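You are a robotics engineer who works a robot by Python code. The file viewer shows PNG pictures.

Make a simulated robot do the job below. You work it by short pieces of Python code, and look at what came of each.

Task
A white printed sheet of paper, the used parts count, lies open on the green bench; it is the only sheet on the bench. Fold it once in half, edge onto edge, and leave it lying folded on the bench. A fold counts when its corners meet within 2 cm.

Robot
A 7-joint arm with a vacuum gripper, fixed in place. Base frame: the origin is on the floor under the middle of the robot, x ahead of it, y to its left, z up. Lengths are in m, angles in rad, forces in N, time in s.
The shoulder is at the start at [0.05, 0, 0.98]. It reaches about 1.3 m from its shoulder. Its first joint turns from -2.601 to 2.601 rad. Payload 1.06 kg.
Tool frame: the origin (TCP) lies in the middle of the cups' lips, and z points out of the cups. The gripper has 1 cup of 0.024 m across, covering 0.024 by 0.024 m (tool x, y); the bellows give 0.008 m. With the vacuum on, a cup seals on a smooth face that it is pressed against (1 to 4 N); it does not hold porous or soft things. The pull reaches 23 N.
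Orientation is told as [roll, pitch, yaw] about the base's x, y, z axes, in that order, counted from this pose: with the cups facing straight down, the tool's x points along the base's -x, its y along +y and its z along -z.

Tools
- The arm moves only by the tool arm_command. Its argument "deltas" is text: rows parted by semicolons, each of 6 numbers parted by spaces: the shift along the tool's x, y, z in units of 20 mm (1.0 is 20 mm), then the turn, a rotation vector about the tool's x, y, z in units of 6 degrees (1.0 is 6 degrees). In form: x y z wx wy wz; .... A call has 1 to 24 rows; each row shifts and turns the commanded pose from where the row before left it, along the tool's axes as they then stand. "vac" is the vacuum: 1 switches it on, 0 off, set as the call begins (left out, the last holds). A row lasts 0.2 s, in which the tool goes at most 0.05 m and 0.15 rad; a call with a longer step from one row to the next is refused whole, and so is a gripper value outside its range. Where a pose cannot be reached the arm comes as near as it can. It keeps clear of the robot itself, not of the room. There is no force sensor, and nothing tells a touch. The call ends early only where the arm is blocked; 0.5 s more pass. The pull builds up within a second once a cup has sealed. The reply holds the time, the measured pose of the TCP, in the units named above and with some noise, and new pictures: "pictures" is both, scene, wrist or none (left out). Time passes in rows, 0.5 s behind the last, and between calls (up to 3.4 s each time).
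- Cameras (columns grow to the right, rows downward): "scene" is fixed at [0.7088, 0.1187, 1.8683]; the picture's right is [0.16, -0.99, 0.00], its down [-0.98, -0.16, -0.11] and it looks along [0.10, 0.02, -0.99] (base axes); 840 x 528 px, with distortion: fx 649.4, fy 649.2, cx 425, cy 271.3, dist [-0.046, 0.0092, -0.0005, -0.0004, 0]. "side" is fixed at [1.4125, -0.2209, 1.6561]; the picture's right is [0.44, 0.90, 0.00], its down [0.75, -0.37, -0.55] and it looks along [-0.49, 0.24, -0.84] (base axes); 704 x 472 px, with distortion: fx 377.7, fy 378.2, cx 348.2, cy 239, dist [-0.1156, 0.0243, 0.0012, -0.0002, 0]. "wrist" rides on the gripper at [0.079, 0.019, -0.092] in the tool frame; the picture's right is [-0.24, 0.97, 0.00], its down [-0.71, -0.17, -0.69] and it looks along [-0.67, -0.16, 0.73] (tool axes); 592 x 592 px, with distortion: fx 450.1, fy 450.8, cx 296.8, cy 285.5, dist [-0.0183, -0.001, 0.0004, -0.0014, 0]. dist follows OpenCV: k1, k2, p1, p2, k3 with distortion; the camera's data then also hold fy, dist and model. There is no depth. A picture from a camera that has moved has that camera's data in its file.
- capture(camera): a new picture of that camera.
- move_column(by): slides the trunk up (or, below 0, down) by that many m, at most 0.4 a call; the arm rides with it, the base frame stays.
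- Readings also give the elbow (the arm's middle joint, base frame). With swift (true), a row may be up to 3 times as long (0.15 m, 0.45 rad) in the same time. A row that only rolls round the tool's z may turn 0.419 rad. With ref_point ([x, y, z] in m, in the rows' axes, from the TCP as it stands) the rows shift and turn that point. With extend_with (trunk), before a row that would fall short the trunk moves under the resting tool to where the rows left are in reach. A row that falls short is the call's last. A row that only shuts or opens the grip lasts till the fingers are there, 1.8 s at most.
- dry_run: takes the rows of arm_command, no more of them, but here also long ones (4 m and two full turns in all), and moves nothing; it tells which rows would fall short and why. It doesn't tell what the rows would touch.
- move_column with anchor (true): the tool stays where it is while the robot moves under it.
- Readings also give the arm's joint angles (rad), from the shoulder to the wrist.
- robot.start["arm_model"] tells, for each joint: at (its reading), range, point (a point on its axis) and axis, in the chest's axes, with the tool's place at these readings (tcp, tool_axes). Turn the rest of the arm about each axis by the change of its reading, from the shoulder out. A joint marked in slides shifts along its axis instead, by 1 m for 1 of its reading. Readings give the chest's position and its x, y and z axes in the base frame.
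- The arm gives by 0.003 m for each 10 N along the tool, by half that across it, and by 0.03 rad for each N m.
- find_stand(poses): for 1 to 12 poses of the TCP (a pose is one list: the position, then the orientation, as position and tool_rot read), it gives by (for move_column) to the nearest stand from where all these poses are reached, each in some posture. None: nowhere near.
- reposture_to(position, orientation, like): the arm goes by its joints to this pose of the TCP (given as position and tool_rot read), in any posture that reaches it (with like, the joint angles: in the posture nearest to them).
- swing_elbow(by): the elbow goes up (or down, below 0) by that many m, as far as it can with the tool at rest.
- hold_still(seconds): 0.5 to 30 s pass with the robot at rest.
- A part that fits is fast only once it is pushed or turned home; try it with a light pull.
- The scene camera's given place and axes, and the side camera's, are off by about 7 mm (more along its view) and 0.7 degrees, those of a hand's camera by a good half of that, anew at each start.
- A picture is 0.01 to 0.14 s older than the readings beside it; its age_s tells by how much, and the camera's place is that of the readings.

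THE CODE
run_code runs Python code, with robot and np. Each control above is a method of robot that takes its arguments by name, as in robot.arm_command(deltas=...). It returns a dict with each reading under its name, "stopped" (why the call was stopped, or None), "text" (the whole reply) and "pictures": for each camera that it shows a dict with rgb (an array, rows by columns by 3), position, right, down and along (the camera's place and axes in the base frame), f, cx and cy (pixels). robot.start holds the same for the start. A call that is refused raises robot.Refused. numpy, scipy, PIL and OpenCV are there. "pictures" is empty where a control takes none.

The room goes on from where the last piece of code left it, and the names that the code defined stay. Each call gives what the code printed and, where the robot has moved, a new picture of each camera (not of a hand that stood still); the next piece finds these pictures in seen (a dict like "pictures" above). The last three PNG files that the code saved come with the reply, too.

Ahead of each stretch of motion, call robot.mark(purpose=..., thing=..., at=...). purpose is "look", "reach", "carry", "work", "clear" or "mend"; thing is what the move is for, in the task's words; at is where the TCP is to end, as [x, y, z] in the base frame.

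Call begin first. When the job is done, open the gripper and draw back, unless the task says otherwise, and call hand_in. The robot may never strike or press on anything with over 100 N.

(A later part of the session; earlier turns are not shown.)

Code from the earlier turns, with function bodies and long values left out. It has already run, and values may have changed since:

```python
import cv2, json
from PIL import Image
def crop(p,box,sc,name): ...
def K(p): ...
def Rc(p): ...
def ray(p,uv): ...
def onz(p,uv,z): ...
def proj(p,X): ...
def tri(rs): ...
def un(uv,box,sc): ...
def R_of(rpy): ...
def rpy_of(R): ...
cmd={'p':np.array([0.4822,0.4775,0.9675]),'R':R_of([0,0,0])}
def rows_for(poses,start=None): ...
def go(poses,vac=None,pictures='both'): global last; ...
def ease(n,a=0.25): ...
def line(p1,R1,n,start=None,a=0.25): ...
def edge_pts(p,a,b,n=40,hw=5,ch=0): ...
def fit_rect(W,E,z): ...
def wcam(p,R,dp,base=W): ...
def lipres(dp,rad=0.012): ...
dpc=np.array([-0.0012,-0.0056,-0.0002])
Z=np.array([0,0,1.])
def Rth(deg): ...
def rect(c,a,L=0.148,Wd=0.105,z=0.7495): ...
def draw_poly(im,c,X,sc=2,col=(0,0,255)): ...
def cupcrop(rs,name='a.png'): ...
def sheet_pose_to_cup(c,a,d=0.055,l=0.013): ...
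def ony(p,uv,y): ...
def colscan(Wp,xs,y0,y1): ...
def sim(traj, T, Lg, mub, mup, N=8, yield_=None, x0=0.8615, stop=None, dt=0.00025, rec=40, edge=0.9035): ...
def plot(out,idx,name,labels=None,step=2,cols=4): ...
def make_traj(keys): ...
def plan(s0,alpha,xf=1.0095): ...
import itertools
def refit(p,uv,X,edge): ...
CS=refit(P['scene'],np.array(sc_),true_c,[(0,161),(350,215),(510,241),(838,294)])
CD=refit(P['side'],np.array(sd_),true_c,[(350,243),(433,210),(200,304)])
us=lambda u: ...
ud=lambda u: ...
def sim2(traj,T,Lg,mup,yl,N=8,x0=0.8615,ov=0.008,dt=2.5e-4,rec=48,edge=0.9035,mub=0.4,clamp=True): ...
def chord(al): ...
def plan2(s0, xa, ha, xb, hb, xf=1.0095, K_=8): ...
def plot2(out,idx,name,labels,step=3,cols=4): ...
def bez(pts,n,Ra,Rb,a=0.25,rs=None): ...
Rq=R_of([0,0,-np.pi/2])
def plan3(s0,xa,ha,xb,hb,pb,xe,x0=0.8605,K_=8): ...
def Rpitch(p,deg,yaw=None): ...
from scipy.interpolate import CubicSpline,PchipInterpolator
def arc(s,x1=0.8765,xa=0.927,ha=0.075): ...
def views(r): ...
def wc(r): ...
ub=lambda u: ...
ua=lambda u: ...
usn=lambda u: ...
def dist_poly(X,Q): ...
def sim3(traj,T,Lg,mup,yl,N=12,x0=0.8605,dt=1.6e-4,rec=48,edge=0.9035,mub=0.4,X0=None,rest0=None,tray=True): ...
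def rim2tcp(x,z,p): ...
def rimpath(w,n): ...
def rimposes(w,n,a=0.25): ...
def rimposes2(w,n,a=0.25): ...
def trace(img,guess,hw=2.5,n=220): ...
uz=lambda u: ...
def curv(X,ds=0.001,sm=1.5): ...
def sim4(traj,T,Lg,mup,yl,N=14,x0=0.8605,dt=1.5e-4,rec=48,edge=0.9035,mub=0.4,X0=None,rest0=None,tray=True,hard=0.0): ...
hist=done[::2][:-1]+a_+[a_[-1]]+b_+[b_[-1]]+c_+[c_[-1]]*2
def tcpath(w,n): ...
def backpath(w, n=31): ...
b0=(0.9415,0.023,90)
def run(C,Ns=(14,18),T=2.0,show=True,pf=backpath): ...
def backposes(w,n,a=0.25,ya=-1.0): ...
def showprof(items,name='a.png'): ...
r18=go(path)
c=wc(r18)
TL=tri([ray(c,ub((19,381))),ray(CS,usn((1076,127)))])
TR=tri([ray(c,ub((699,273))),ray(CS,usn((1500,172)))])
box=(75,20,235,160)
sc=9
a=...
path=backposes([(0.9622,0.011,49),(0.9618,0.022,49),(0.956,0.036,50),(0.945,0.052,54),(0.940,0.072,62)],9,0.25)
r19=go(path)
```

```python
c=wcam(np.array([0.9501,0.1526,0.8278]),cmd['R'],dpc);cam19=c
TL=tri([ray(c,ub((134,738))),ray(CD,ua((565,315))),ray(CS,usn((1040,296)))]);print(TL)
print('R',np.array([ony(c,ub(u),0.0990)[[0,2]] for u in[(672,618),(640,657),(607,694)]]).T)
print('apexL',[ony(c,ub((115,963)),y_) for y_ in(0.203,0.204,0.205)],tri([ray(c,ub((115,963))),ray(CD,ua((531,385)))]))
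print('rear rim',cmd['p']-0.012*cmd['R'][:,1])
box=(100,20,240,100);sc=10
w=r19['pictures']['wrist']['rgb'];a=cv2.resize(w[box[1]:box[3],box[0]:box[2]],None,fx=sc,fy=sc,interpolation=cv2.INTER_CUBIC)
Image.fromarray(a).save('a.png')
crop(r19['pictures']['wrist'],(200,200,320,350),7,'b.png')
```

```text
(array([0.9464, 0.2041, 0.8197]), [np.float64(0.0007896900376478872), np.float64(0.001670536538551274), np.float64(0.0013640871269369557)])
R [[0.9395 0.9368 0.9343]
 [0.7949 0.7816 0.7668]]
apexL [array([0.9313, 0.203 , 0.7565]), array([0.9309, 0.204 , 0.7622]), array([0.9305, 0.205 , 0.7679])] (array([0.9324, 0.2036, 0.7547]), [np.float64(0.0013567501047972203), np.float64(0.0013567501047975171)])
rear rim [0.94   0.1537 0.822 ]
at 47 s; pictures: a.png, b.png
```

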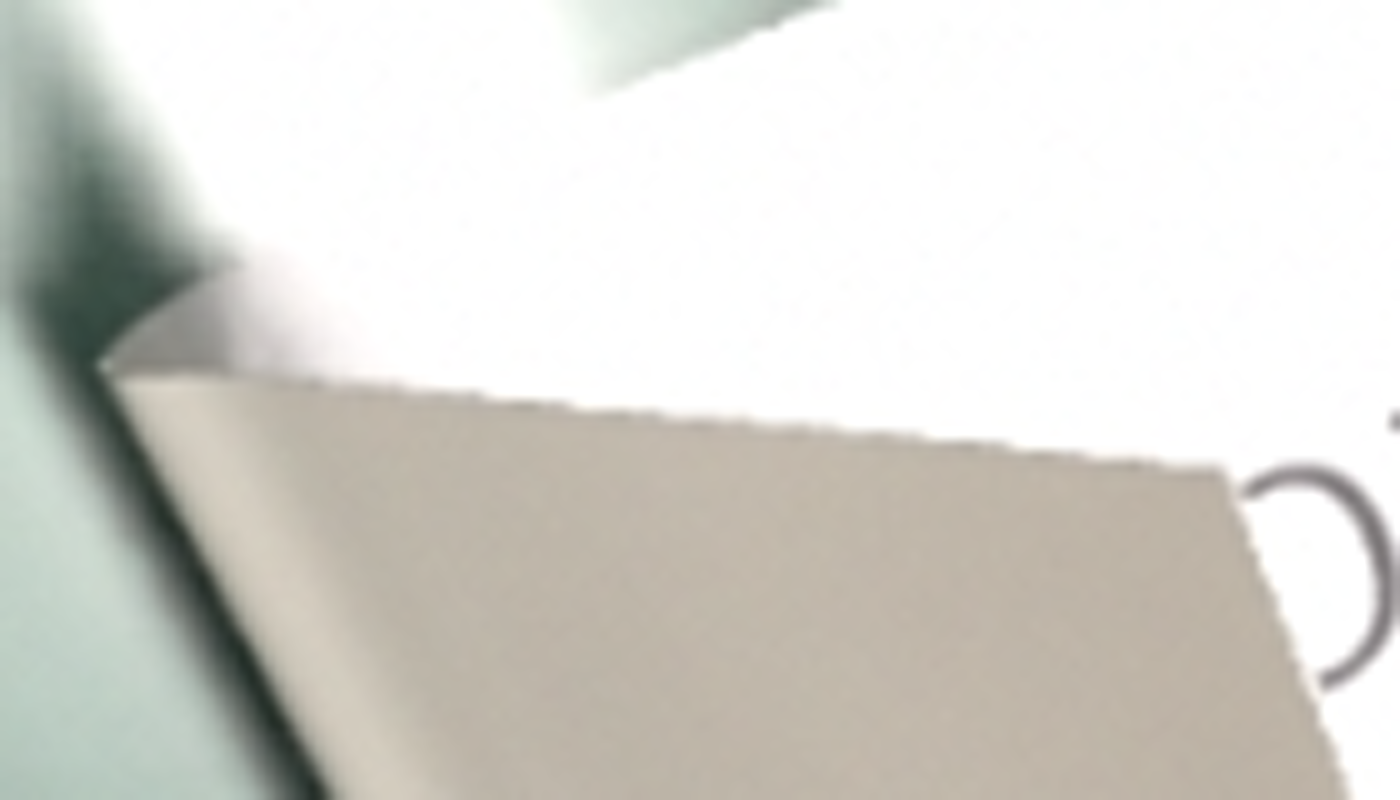

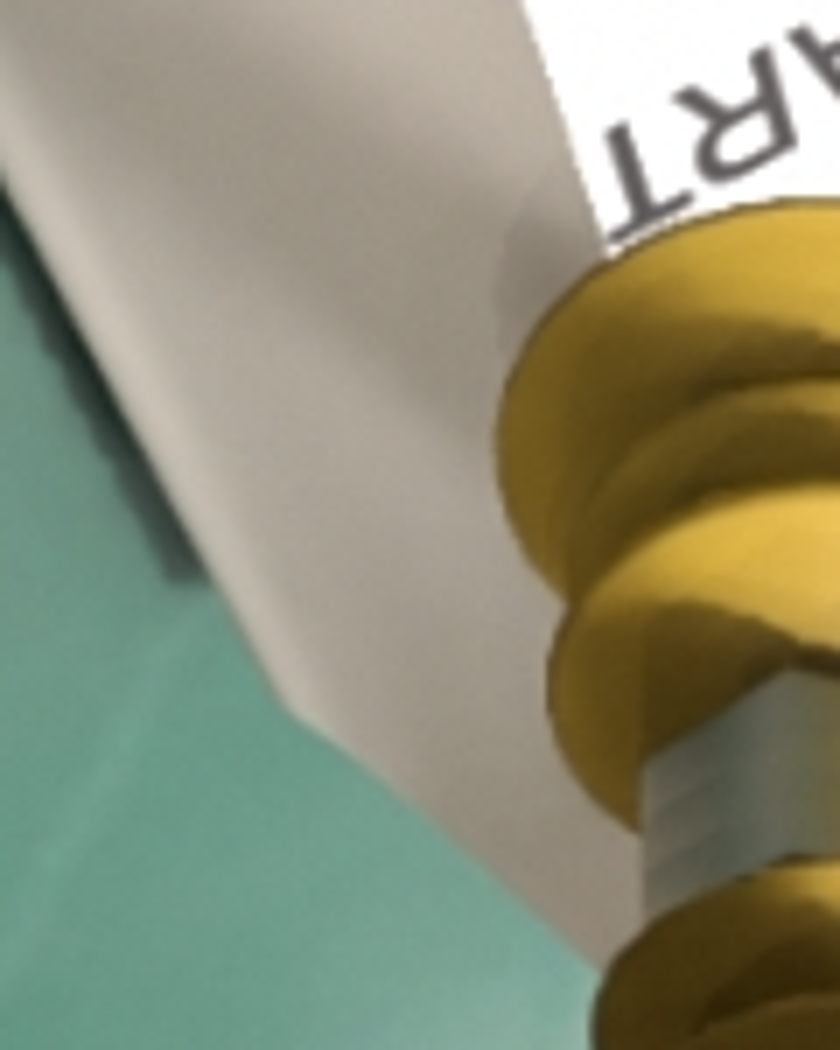

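```python
def sim5(traj,T,Lg,mup,yl,N=18,x0=0.8605,dt=1.5e-4,rec=20,edge=0.9035,mub=0.4,X0=None,rest0=None,tray=True,hard=0.0,hw=0.0105,frac=0.6):
    B=len(Lg);L=0.148;D=L/N;M=1.24e-3;w=M*9.81/L;EI=w*Lg**3
    m=np.full(N+1,M/N)*1.0;gm=m.copy();gm[[0,-1]]/=2;m=m*2*max(1,(N/14)**3.2)
    X=np.zeros((B,N+1,2));X[...,0]=x0+np.arange(N+1)*D
    if X0 is not None: X[:]=X0
    V=np.zeros_like(X);rest=np.zeros((B,N-1))
    if rest0 is not None: rest[:]=rest0
    k=(EI/D)[:,None];hard=np.broadcast_to(hard,(B,))[:,None];mub=np.broadcast_to(mub,(B,))[:,None]
    ns=int(round(D/0.002));f=np.arange(int(N*ns*frac))/ns;Wm=np.zeros((len(f),N+1))
    for j,v in enumerate(f):
        i=min(int(v),N-1);Wm[j,i]=1-(v-i);Wm[j,i+1]=v-i
    WT=Wm.T.copy();wa=np.array([1.0015,0.002]);wb=np.array([0.9995,0.028]);wd=wb-wa;half=len(f)//2
    sb=np.zeros((B,N+1));sp=np.zeros((B,len(f)));ks=1000.;kc=80.;kp=120.;out=[];n=int(T/dt);prev=None;hit=np.zeros(B);nc=int(np.ceil(0.011/D))+1
    for it in range(n+1):
        t=it*dt;F=np.zeros_like(X);F[...,1]-=gm*9.81
        d=X[:,1:]-X[:,:-1];l=np.hypot(d[...,0],d[...,1]);u=d/l[...,None];dv=V[:,1:]-V[:,:-1]
        fs=(ks*(l-D)+0.03*(dv*u).sum(-1))[...,None]*u
        th=np.arctan2(u[:,:-1,0]*u[:,1:,1]-u[:,:-1,1]*u[:,1:,0],(u[:,:-1]*u[:,1:]).sum(-1));th=np.where(th<-2.0,th+2*np.pi,th)
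        rest=np.clip(rest,(th-yl[:,None]*D)/(1+hard),(th+yl[:,None]*D)/(1+hard))
        Mo=np.zeros((B,N+1));Mo[:,1:-1]=k*(th-rest)
        fb=((Mo[:,:-1]-Mo[:,1:])/l)[...,None]*np.stack([-u[...,1],u[...,0]],-1)
        F[:,:-1]+=fs+fb;F[:,1:]-=fs+fb
        Nn=np.where(X[...,0]>edge-0.004,np.maximum(0,-X[...,1]*kc*8-0.05*V[...,1]*(X[...,1]<0)),0)*(X[...,1]>-0.004)
        sb=np.clip(sb+V[...,0]*dt*kc,-mub*Nn,mub*Nn);F[...,1]+=Nn;F[...,0]-=sb
        if tray: F[:,-nc:,1]-=np.maximum(0,X[:,-nc:,1]-0.001-np.maximum(0,0.9975-X[:,-nc:,0]))*kc
        cx,cz,pt=traj(t);ca=np.cos(pt)[:,None];sa=np.sin(pt)[:,None]
        px=X[...,0]@WT;pz=X[...,1]@WT;dx=px-cx[:,None];dz=pz-cz[:,None];la=dx*ca-dz*sa;lb=dx*sa+dz*ca
        qa=la-np.clip(la,-0.012,-0.002);qb=lb-np.clip(lb,-hw,hw);dist=np.hypot(qa,qb)+1e-9
        Np=np.maximum(0,0.0026-dist)*kp;na=qa/dist;nb=qb/dist
        if prev is None: prev=(la,lb)
        ds=-(la-prev[0])*nb+(lb-prev[1])*na;prev=(la,lb)
        sp=np.clip(sp+ds*kp,-mup[:,None]*Np,mup[:,None]*Np)
        fa=Np*na+sp*nb;fb_=Np*nb-sp*na;fx=fa*ca+fb_*sa;fz=-fa*sa+fb_*ca
        Fp=np.stack([fx.sum(1),fz.sum(1)],-1)
        if tray:
            ex=px[:,:half]-wa[0];ez=pz[:,:half]-wa[1];s=np.clip((ex*wd[0]+ez*wd[1])/(wd@wd),0,1);ex-=s*wd[0];ez-=s*wd[1];dd=np.hypot(ex,ez)+1e-9
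            Nw=np.maximum(0,0.003-dd)*kp/dd;fx[:,:half]+=Nw*ex;fz[:,:half]+=Nw*ez;hit=np.maximum(hit,(Nw*dd).sum(1))
        F[...,0]+=fx@Wm;F[...,1]+=fz@Wm
        V+=dt*(F/m[:,None]-V*12*np.where(np.arange(N+1)<N*0.55,1,0.3)[:,None])
        if tray: V[:,-1]=0
        X+=V*dt
        if it%(n//rec)==0: out.append((t,X.copy(),np.stack([cx,cz,pt],-1),(Np*f*D).sum(1)/(Np.sum(1)+1e-12),Fp,th.copy(),rest.copy(),hit.copy()))
    return out
h2=hist+backpath([b0,(0.9395,0.026,78),(0.940,0.031,60),(0.950,0.033,50),(0.961,0.033,46),(0.9635,0.0275,46)],9)[1:]
i17=len(h2);h2=h2+[h2[-1]]+backpath([(0.9635,0.0275,46),(0.964,0.019,47),(0.963,0.012,49)],5)[1:];i18=len(h2);h2=h2+[h2[-1]]
h2=h2+backpath([(0.963,0.012,49),(0.9628,0.022,49),(0.957,0.036,50),(0.946,0.052,54),(0.941,0.072,62)],7)[1:];h2=h2+[h2[-1]]*4;nk=len(h2)-1
cal2={}
for N in(18,22):
    cs=list(itertools.product([0.075],[0.7],[45,55,65,80],[0,0.08,0.2]));A=np.array(cs);tr=make_traj(np.array([h2]*len(cs)))
    out=sim5(lambda t:tr(t,7.0),7.0,A[:,0],A[:,1],A[:,2],N=N,rec=nk,hard=A[:,3]);cal2[N]=(cs,out)
    for i,cc in enumerate(cs):
        print(N,cc,'tip17',out[i17][1][i,0].round(3),'tip18',out[i18][1][i,0].round(3),'tip',out[-1][1][i,0].round(4),'r16',np.degrees(out[24][6][i].sum()).round(),'rest',np.degrees(out[-1][6][i,N//2-4:N//2+3]).round().astype(int),np.degrees(out[-1][6][i].sum()).round())
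```

```text
18 (0.075, 0.7, 45, 0) tip17 [1.007 0.032] tip18 [0.999 0.031] tip [0.9737 0.0576] r16 87.0 rest [ 0 20 40 68  0  0  0] 127.0
18 (0.075, 0.7, 45, 0.08) tip17 [1.007 0.032] tip18 [1.    0.032] tip [0.9748 0.0595] r16 69.0 rest [ 0 25 37 44 22  0  0] 129.0
18 (0.075, 0.7, 45, 0.2) tip17 [1.007 0.032] tip18 [1.    0.032] tip [0.9554 0.0696] r16 60.0 rest [ 0 24 29 43 17  0  0] 113.0
18 (0.075, 0.7, 55, 0) tip17 [1.007 0.032] tip18 [1.001 0.033] tip [0.959  0.0695] r16 60.0 rest [ 0  0 60 25 27  0  0] 113.0
18 (0.075, 0.7, 55, 0.08) tip17 [1.007 0.032] tip18 [1.    0.032] tip [0.9483 0.0705] r16 53.0 rest [ 0 16 37 46  9  0  0] 107.0
18 (0.075, 0.7, 55, 0.2) tip17 [1.007 0.032] tip18 [1.001 0.032] tip [0.9303 0.0724] r16 46.0 rest [ 0 18 27 41 10  0  0] 96.0
18 (0.075, 0.7, 65, 0) tip17 [1.008 0.032] tip18 [1.001 0.033] tip [0.9344 0.0716] r16 46.0 rest [ 0  0 46 48  0  0  0] 95.0
18 (0.075, 0.7, 65, 0.08) tip17 [1.008 0.032] tip18 [1.001 0.033] tip [0.9238 0.0715] r16 39.0 rest [ 0  7 32 48  0  0  0] 88.0
18 (0.075, 0.7, 65, 0.2) tip17 [1.008 0.032] tip18 [1.001 0.033] tip [0.9066 0.0672] r16 34.0 rest [ 0 12 22 42  1  0  0] 77.0
18 (0.075, 0.7, 80, 0) tip17 [1.008 0.032] tip18 [1.001 0.033] tip [0.9424 0.0722] r16 26.0 rest [ 0  0 26 48  0  0  0] 74.0
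18 (0.075, 0.7, 80, 0.08) tip17 [1.008 0.032] tip18 [1.001 0.033] tip [0.9456 0.0739] r16 22.0 rest [ 0  0 22 43  0  0  0] 65.0
18 (0.075, 0.7, 80, 0.2) tip17 [1.008 0.032] tip18 [1.001 0.033] tip [0.9682 0.0934] r16 18.0 rest [ 0  3 15 37  0  0  0] 55.0
22 (0.075, 0.7, 45, 0) tip17 [1.006 0.032] tip18 [1.    0.032] tip [0.9813 0.0544] r16 87.0 rest [ 0 30 35 43 25  0  0] 133.0
22 (0.075, 0.7, 45, 0.08) tip17 [1.007 0.032] tip18 [1.    0.032] tip [0.9712 0.0616] r16 67.0 rest [ 1 39 23 38 24  0  0] 125.0
22 (0.075, 0.7, 45, 0.2) tip17 [1.007 0.032] tip18 [1.    0.032] tip [0.9523 0.0701] r16 61.0 rest [ 9 26 21 37 18  0  0] 111.0
22 (0.075, 0.7, 55, 0) tip17 [1.007 0.031] tip18 [1.    0.032] tip [0.9611 0.0682] r16 63.0 rest [ 0 21 42 24 28  0  0] 115.0
22 (0.075, 0.7, 55, 0.08) tip17 [1.007 0.032] tip18 [1.    0.032] tip [0.9498 0.0705] r16 52.0 rest [ 0 35 18 42 14  0  0] 108.0
22 (0.075, 0.7, 55, 0.2) tip17 [1.007 0.032] tip18 [1.    0.032] tip [0.9261 0.0723] r16 45.0 rest [ 3 24 18 35 12  0  0] 93.0
22 (0.075, 0.7, 65, 0) tip17 [1.007 0.032] tip18 [1.    0.032] tip [0.9447 0.0702] r16 48.0 rest [ 0 33 15 56  0  0  0] 104.0
22 (0.075, 0.7, 65, 0.08) tip17 [1.007 0.032] tip18 [1.    0.032] tip [0.9221 0.0709] r16 40.0 rest [ 0 30 10 47  3  0  0] 90.0
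22 (0.075, 0.7, 65, 0.2) tip17 [1.007 0.032] tip18 [1.001 0.032] tip [0.9425 0.0722] r16 34.0 rest [ 0 21 13 35  6  0  0] 76.0
22 (0.075, 0.7, 80, 0) tip17 [1.007 0.032] tip18 [1.001 0.032] tip [0.9138 0.0697] r16 28.0 rest [ 0 28  0 54  0  0  0] 83.0
22 (0.075, 0.7, 80, 0.08) tip17 [1.007 0.032] tip18 [1.001 0.033] tip [0.9445 0.0732] r16 22.0 rest [ 0 22  0 46  0  0  0] 68.0
22 (0.075, 0.7, 80, 0.2) tip17 [1.007 0.032] tip18 [1.001 0.033] tip [0.9693 0.0953] r16 19.0 rest [ 0 14  5 35  0  0  0] 54.0
at 47 s; pictures: none, as the robot has not moved
```

```python
def plate(bias,hend,n=41):
    o=[]
    for s in np.linspace(0,1,26):
        a=np.radians(80)*(1-s);z=0.006+0.068*np.sin(a);x=0.068*(np.cos(a)-np.cos(np.radians(80)))+bias*s
        o.append((0.945+x*1.0-0.03,z,np.pi/2))
    x=o[-1][0]
    o+=[(x+0.0005*k,0.006+(hend-0.006)*k/4,np.pi/2) for k in(1,2,3,4)];x=o[-1][0]
    o+=[(x,z,np.pi/2) for z in(hend,0.004,0.01,0.02,0.035,0.05,0.07,0.08,0.08,0.08,0.08)]
    return o
for N in(18,22):
    cs0,o0=cal2[N];par=[i for i,cc in enumerate(cs0) if (cc[2],cc[3]) in((55,0),(55,0.08),(45,0.2),(65,0))]
    cs=list(itertools.product(par,[0,0.015],[0.0006],[0.3,0.5]));ii=[c_[0] for c_ in cs];A=np.array([cs0[i] for i in ii])
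    tr=make_traj(np.array([plate(c_[1],c_[2]) for c_ in cs]))
    out=sim5(lambda t:tr(t,4.5),4.5,A[:,0],A[:,1],A[:,2],N=N,rec=40,hard=A[:,3],X0=o0[-1][1][ii],rest0=o0[-1][6][ii],tray=False,hw=0.06,mub=np.array([c_[3] for c_ in cs]))
    for i,c_ in enumerate(cs):
        X=out[-1][1][i];Xp=out[30][1][i];print(N,cs0[c_[0]][2:],c_[1:],'pressed',((Xp[0]-Xp[-1])*1000).round(),'free',((X[0]-X[-1])*1000).round(),'far',X[-1,0].round(3),np.degrees(out[-1][6][i,N//2-4:N//2+3]).round().astype(int))
plot(out,list(range(0,16,2)),'a.png',[str((cs0[c_[0]][2:],c_[1:])) for c_ in cs],step=3)
```

```text
18 (45, 0.2) (0, 0.0006, 0.3) pressed [-1. -5.] free [-3. -0.] far 1.006 [  0   8  45 112  17   0   0]
18 (45, 0.2) (0, 0.0006, 0.5) pressed [-2. -6.] free [-3. -0.] far 1.007 [  0   5  52 110  17   0   0]
18 (45, 0.2) (0.015, 0.0006, 0.3) pressed [ 0. -8.] free [-2.  0.] far 1.013 [  0  14  29 117  17   0   0]
18 (45, 0.2) (0.015, 0.0006, 0.5) pressed [ 0. -5.] free [-2.  0.] far 1.012 [  0  15  29 117  17   0   0]
18 (55, 0) (0, 0.0006, 0.3) pressed [-1. -7.] free [  0. -21.] far 1.004 [  0   0  60 133  27   0   0]
18 (55, 0) (0, 0.0006, 0.5) pressed [-1. -7.] free [  0. -20.] far 1.005 [  0   0  60 132  27   0   0]
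18 (55, 0) (0.015, 0.0006, 0.3) pressed [  0. -11.] free [  1. -23.] far 1.011 [  0   0  60 135  27   0   0]
18 (55, 0) (0.015, 0.0006, 0.5) pressed [  1. -16.] free [  1. -21.] far 1.011 [  0   0  57 136  27   0   0]
18 (55, 0.08) (0, 0.0006, 0.3) pressed [-15.  -4.] free [-14.  -0.] far 1.012 [  0  16 128  45   9   0   0]
18 (55, 0.08) (0, 0.0006, 0.5) pressed [-15.  -0.] free [-14.  -0.] far 1.013 [  0  16 127  46   9   0   0]
18 (55, 0.08) (0.015, 0.0006, 0.3) pressed [-1. -2.] free [-3. -0.] far 1.013 [  0  16  37 129   9   0   0]
18 (55, 0.08) (0.015, 0.0006, 0.5) pressed [-0. -1.] free [-3. -0.] far 1.013 [  0  16  37 130   9   0   0]
18 (65, 0) (0, 0.0006, 0.3) pressed [-15.  -4.] free [-14.  -0.] far 1.002 [  0   0 137  48   0   0   0]
18 (65, 0) (0, 0.0006, 0.5) pressed [-15.  -5.] free [-14.  -0.] far 1.007 [  0   0 136  48   0   0   0]
18 (65, 0) (0.015, 0.0006, 0.3) pressed [-1.  0.] free [-3. -0.] far 1.006 [  0   0  46 134   0   0   0]
18 (65, 0) (0.015, 0.0006, 0.5) pressed [-1.  0.] free [-3. -0.] far 1.006 [  0   0  46 132   0   0   0]
22 (45, 0.2) (0, 0.0006, 0.3) pressed [-11. -14.] free [-12.  -0.] far 1.013 [ 9 26 92 37 18  0  0]
22 (45, 0.2) (0, 0.0006, 0.5) pressed [-10. -15.] free [-12.  -0.] far 1.013 [ 9 26 92 37 18  0  0]
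22 (45, 0.2) (0.015, 0.0006, 0.3) pressed [-0. -7.] free [-5. 23.] far 1.012 [ 9 12 21 98 18  0  0]
22 (45, 0.2) (0.015, 0.0006, 0.5) pressed [ 0. -6.] free [-5. 24.] far 1.012 [ 9 12 21 98 18  0  0]
22 (55, 0) (0, 0.0006, 0.3) pressed [ -0. -15.] free [  1. -24.] far 1.003 [  0  11  60 126  28   0   0]
22 (55, 0) (0, 0.0006, 0.5) pressed [ -1. -15.] free [  1. -24.] far 1.003 [  0  11  60 125  28   0   0]
22 (55, 0) (0.015, 0.0006, 0.3) pressed [-0. -7.] free [  4. -28.] far 1.008 [  0  20  42 137  28   0   0]
22 (55, 0) (0.015, 0.0006, 0.5) pressed [  1. -12.] free [  4. -29.] far 1.007 [  0  20  42 138  28   0   0]
22 (55, 0.08) (0, 0.0006, 0.3) pressed [-12. -10.] free [-12.  -8.] far 1.012 [  0  35 120  42  14   0   0]
22 (55, 0.08) (0, 0.0006, 0.5) pressed [-12. -10.] free [-12.  -7.] far 1.011 [  0  35 120  42  14   0   0]
22 (55, 0.08) (0.015, 0.0006, 0.3) pressed [-0. -4.] free [-2. -0.] far 1.012 [  0  28  18 132  14   0   0]
22 (55, 0.08) (0.015, 0.0006, 0.5) pressed [-0. -4.] free [-2. -0.] far 1.012 [  0  28  18 132  14   0   0]
22 (65, 0) (0, 0.0006, 0.3) pressed [-12.  -3.] free [-12. -10.] far 1.006 [  0  33 124  56   0   0   0]
22 (65, 0) (0, 0.0006, 0.5) pressed [-12.  -0.] free [-12. -11.] far 1.008 [  0  33 125  56   0   0   0]
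22 (65, 0) (0.015, 0.0006, 0.3) pressed [-1.  0.] free [-2. -0.] far 1.009 [  0  33  15 144   0   0   0]
22 (65, 0) (0.015, 0.0006, 0.5) pressed [-1.  0.] free [-2. -0.] far 1.009 [  0  33  15 144   0   0   0]
at 47 s; pictures: a.png
```

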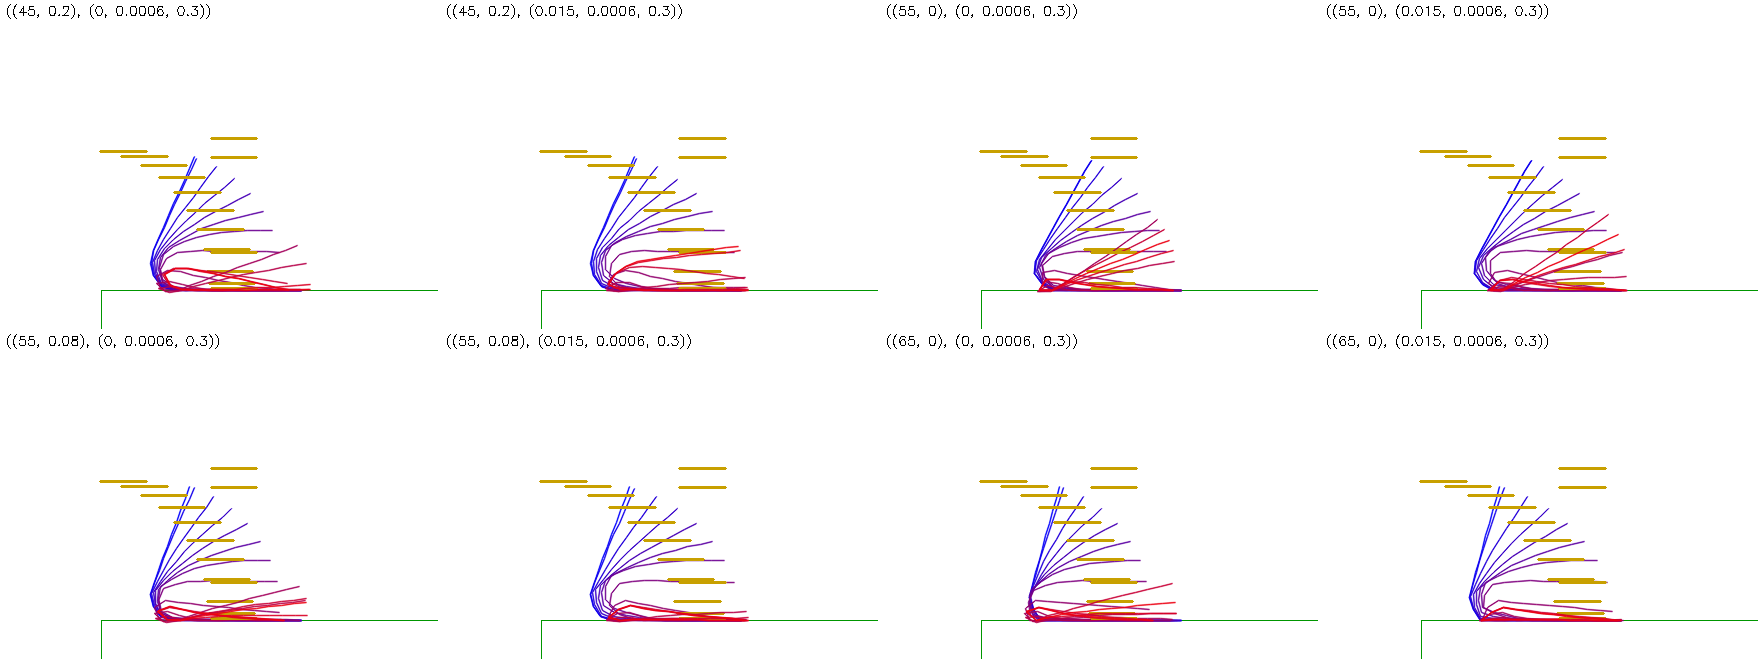

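```python
g2=np.array([1.0605,0.156,0.7515])
wp=np.array([[*cmd['p'],62],[0.975,0.154,0.845,68],[1.025,0.155,0.842,80],[1.056,0.156,0.812,89],[1.0605,0.156,0.785,90],[1.0605,0.156,0.762,90]])
u=np.r_[0,np.cumsum(np.linalg.norm(np.diff(wp[:,:3],axis=0),axis=1))];sp=PchipInterpolator(u,wp)
path=[]
for s in ease(9,0.25):
    v=sp(s*u[-1]);path.append((v[:3],Rpitch(None,v[3],np.radians(-1*(1-s)))))
path=path[:-1]+[(np.r_[g2[:2],z],Rq) for z in(0.759,0.7545,0.7525,0.7515,0.7515,0.7515,0.7515,0.7515)]
robot.mark(purpose="reach",thing="yellow tray, as a press",at=[float(v) for v in g2])
r20=go(path,vac=1);views(r20)
```

```text
clock: 49.8
position: [1.06, 0.1546, 0.7534]
tool_rot: [0.003, 0.0, -1.575]
joint angles: [-0.152, 1.538, 0.272, 0.269, 0.0, -1.534, 1.728]
elbow: [0.9592, 0.1389, 0.949]
joints allow a turn about the tool's z of: [1.222, -4.712]
trunk travel left (down, up): [-0.475, 0.235]
chest position: [-0.001, 0.0004, 0.9796]
chest axes: [[1.0, 0.0, 0.0005], [0.0, 1.0, 0.0], [-0.0005, 0.0, 1.0]]
cmd [1.0605 0.156  0.7515] [ 0.      0.     -1.5708] err [-0.0005 -0.0014  0.0019] stopped None
at 50 s; pictures: scene, wrist, side, a.png, b.png
```

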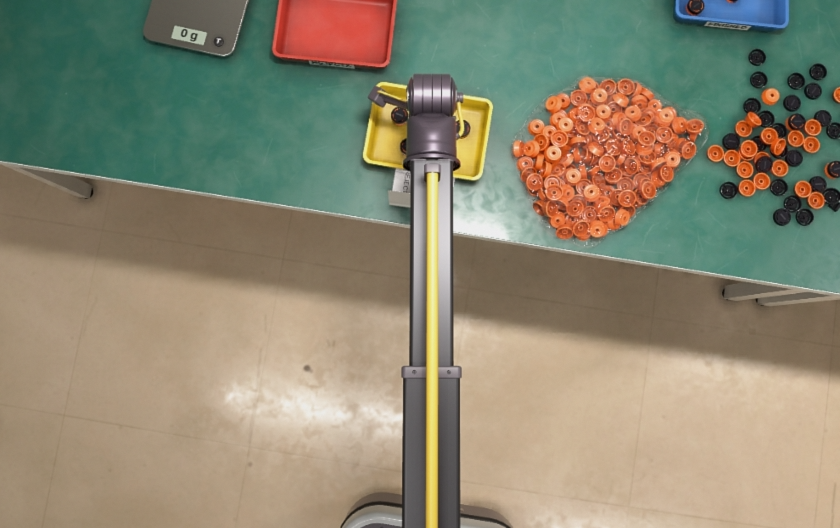

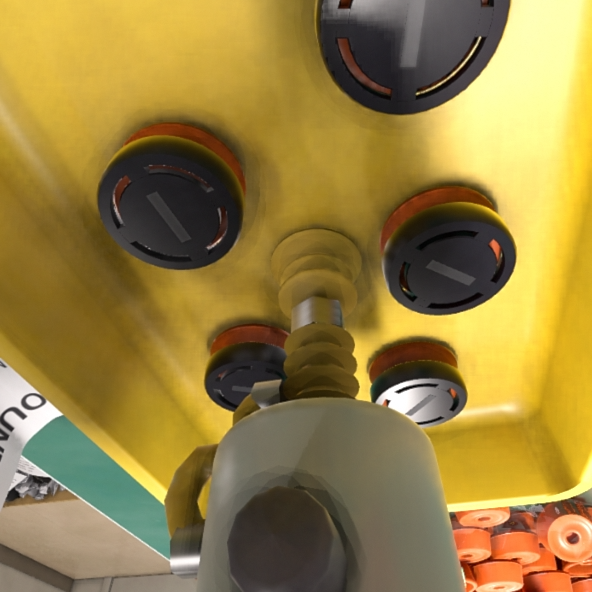

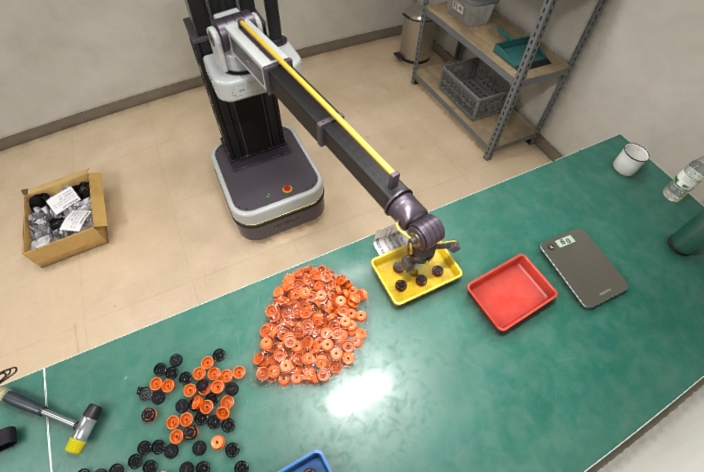

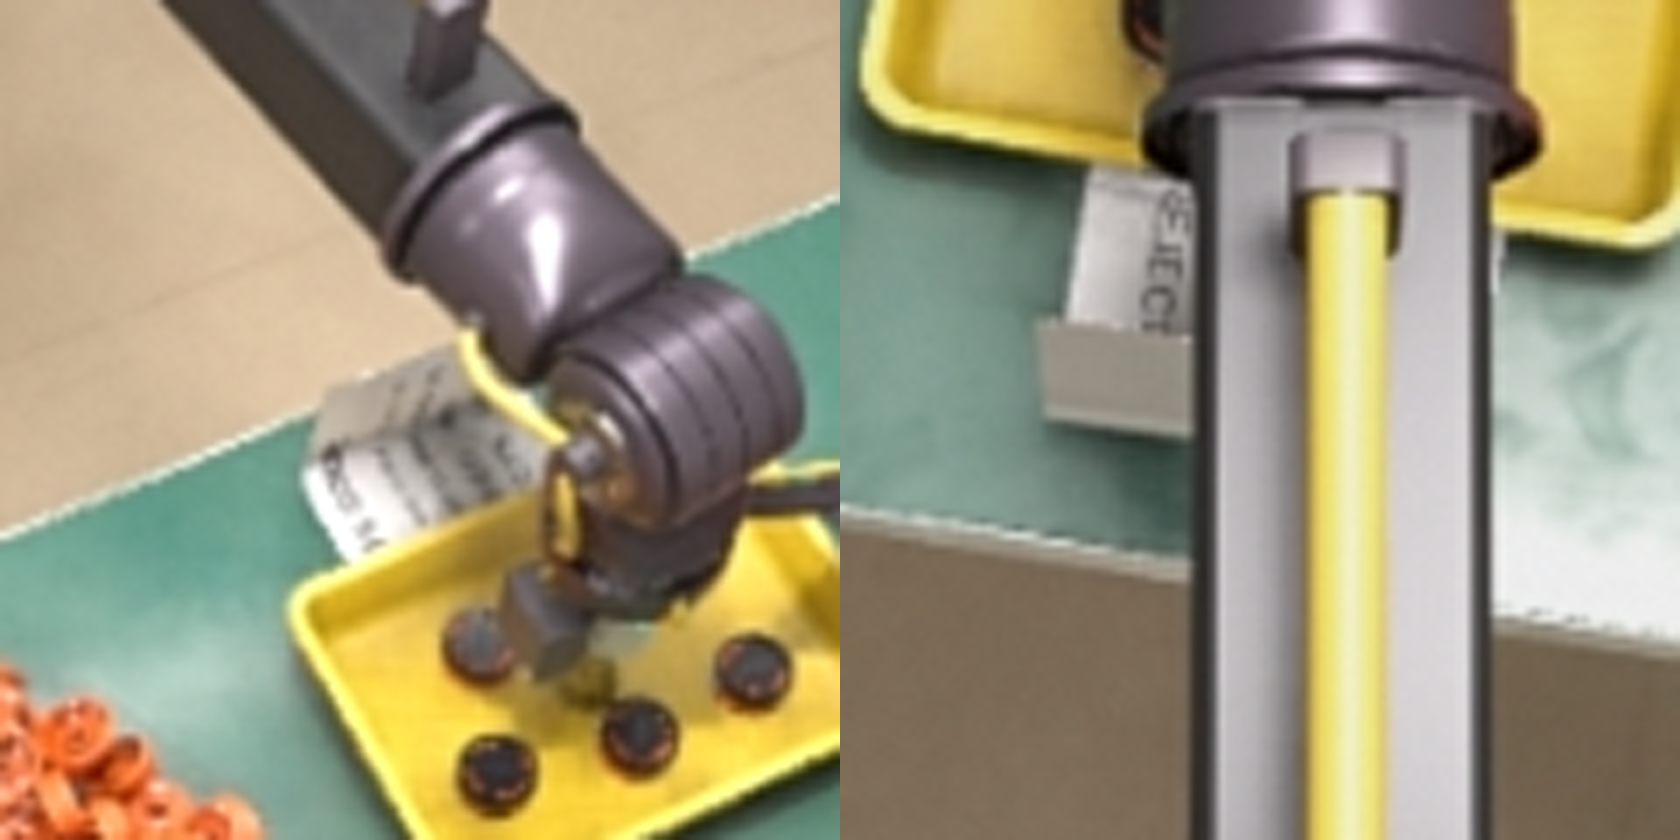

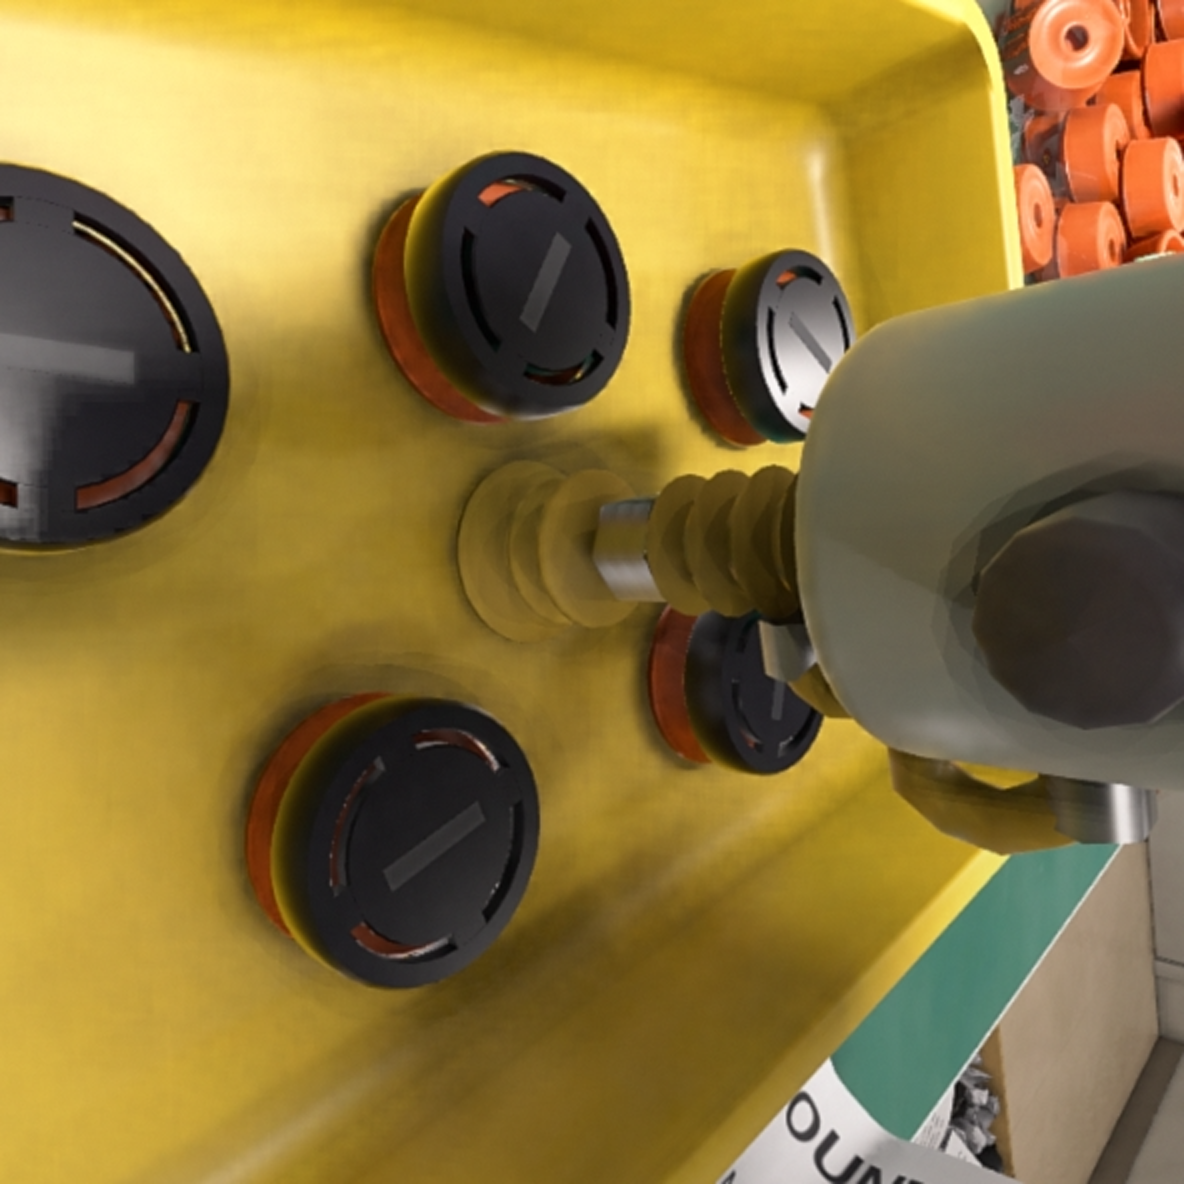

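```python
q=np.array([1.035,0.154,0.842])
robot.mark(purpose="carry",thing="yellow tray, as a press",at=[0.905,0.152,0.832])
path=[(g2+Z*0.002,Rq),(g2+Z*0.006,Rq)]+bez([g2+Z*0.006,g2+Z*0.07,np.array([1.058,0.155,0.842]),q],6,Rq,Rq,a=0.3)
r21=go(path);views(r21)
```

```text
clock: 51.8
position: [1.034, 0.1539, 0.8413]
tool_rot: [0.002, 0.0, -1.575]
joint angles: [-0.155, 1.625, 0.26, 0.257, 0.0, -1.623, 1.73]
elbow: [0.935, 0.1396, 1.0285]
joints allow a turn about the tool's z of: [1.222, -4.712]
trunk travel left (down, up): [-0.475, 0.235]
chest position: [-0.0005, 0.0005, 0.9796]
chest axes: [[1.0, 0.0, -0.0001], [0.0, 1.0, -0.0001], [0.0001, 0.0001, 1.0]]
cmd [1.035 0.154 0.842] [ 0.      0.     -1.5708] err [-0.001  -0.0001 -0.0007] stopped None
at 52 s; pictures: scene, wrist, side, a.png, b.png
```

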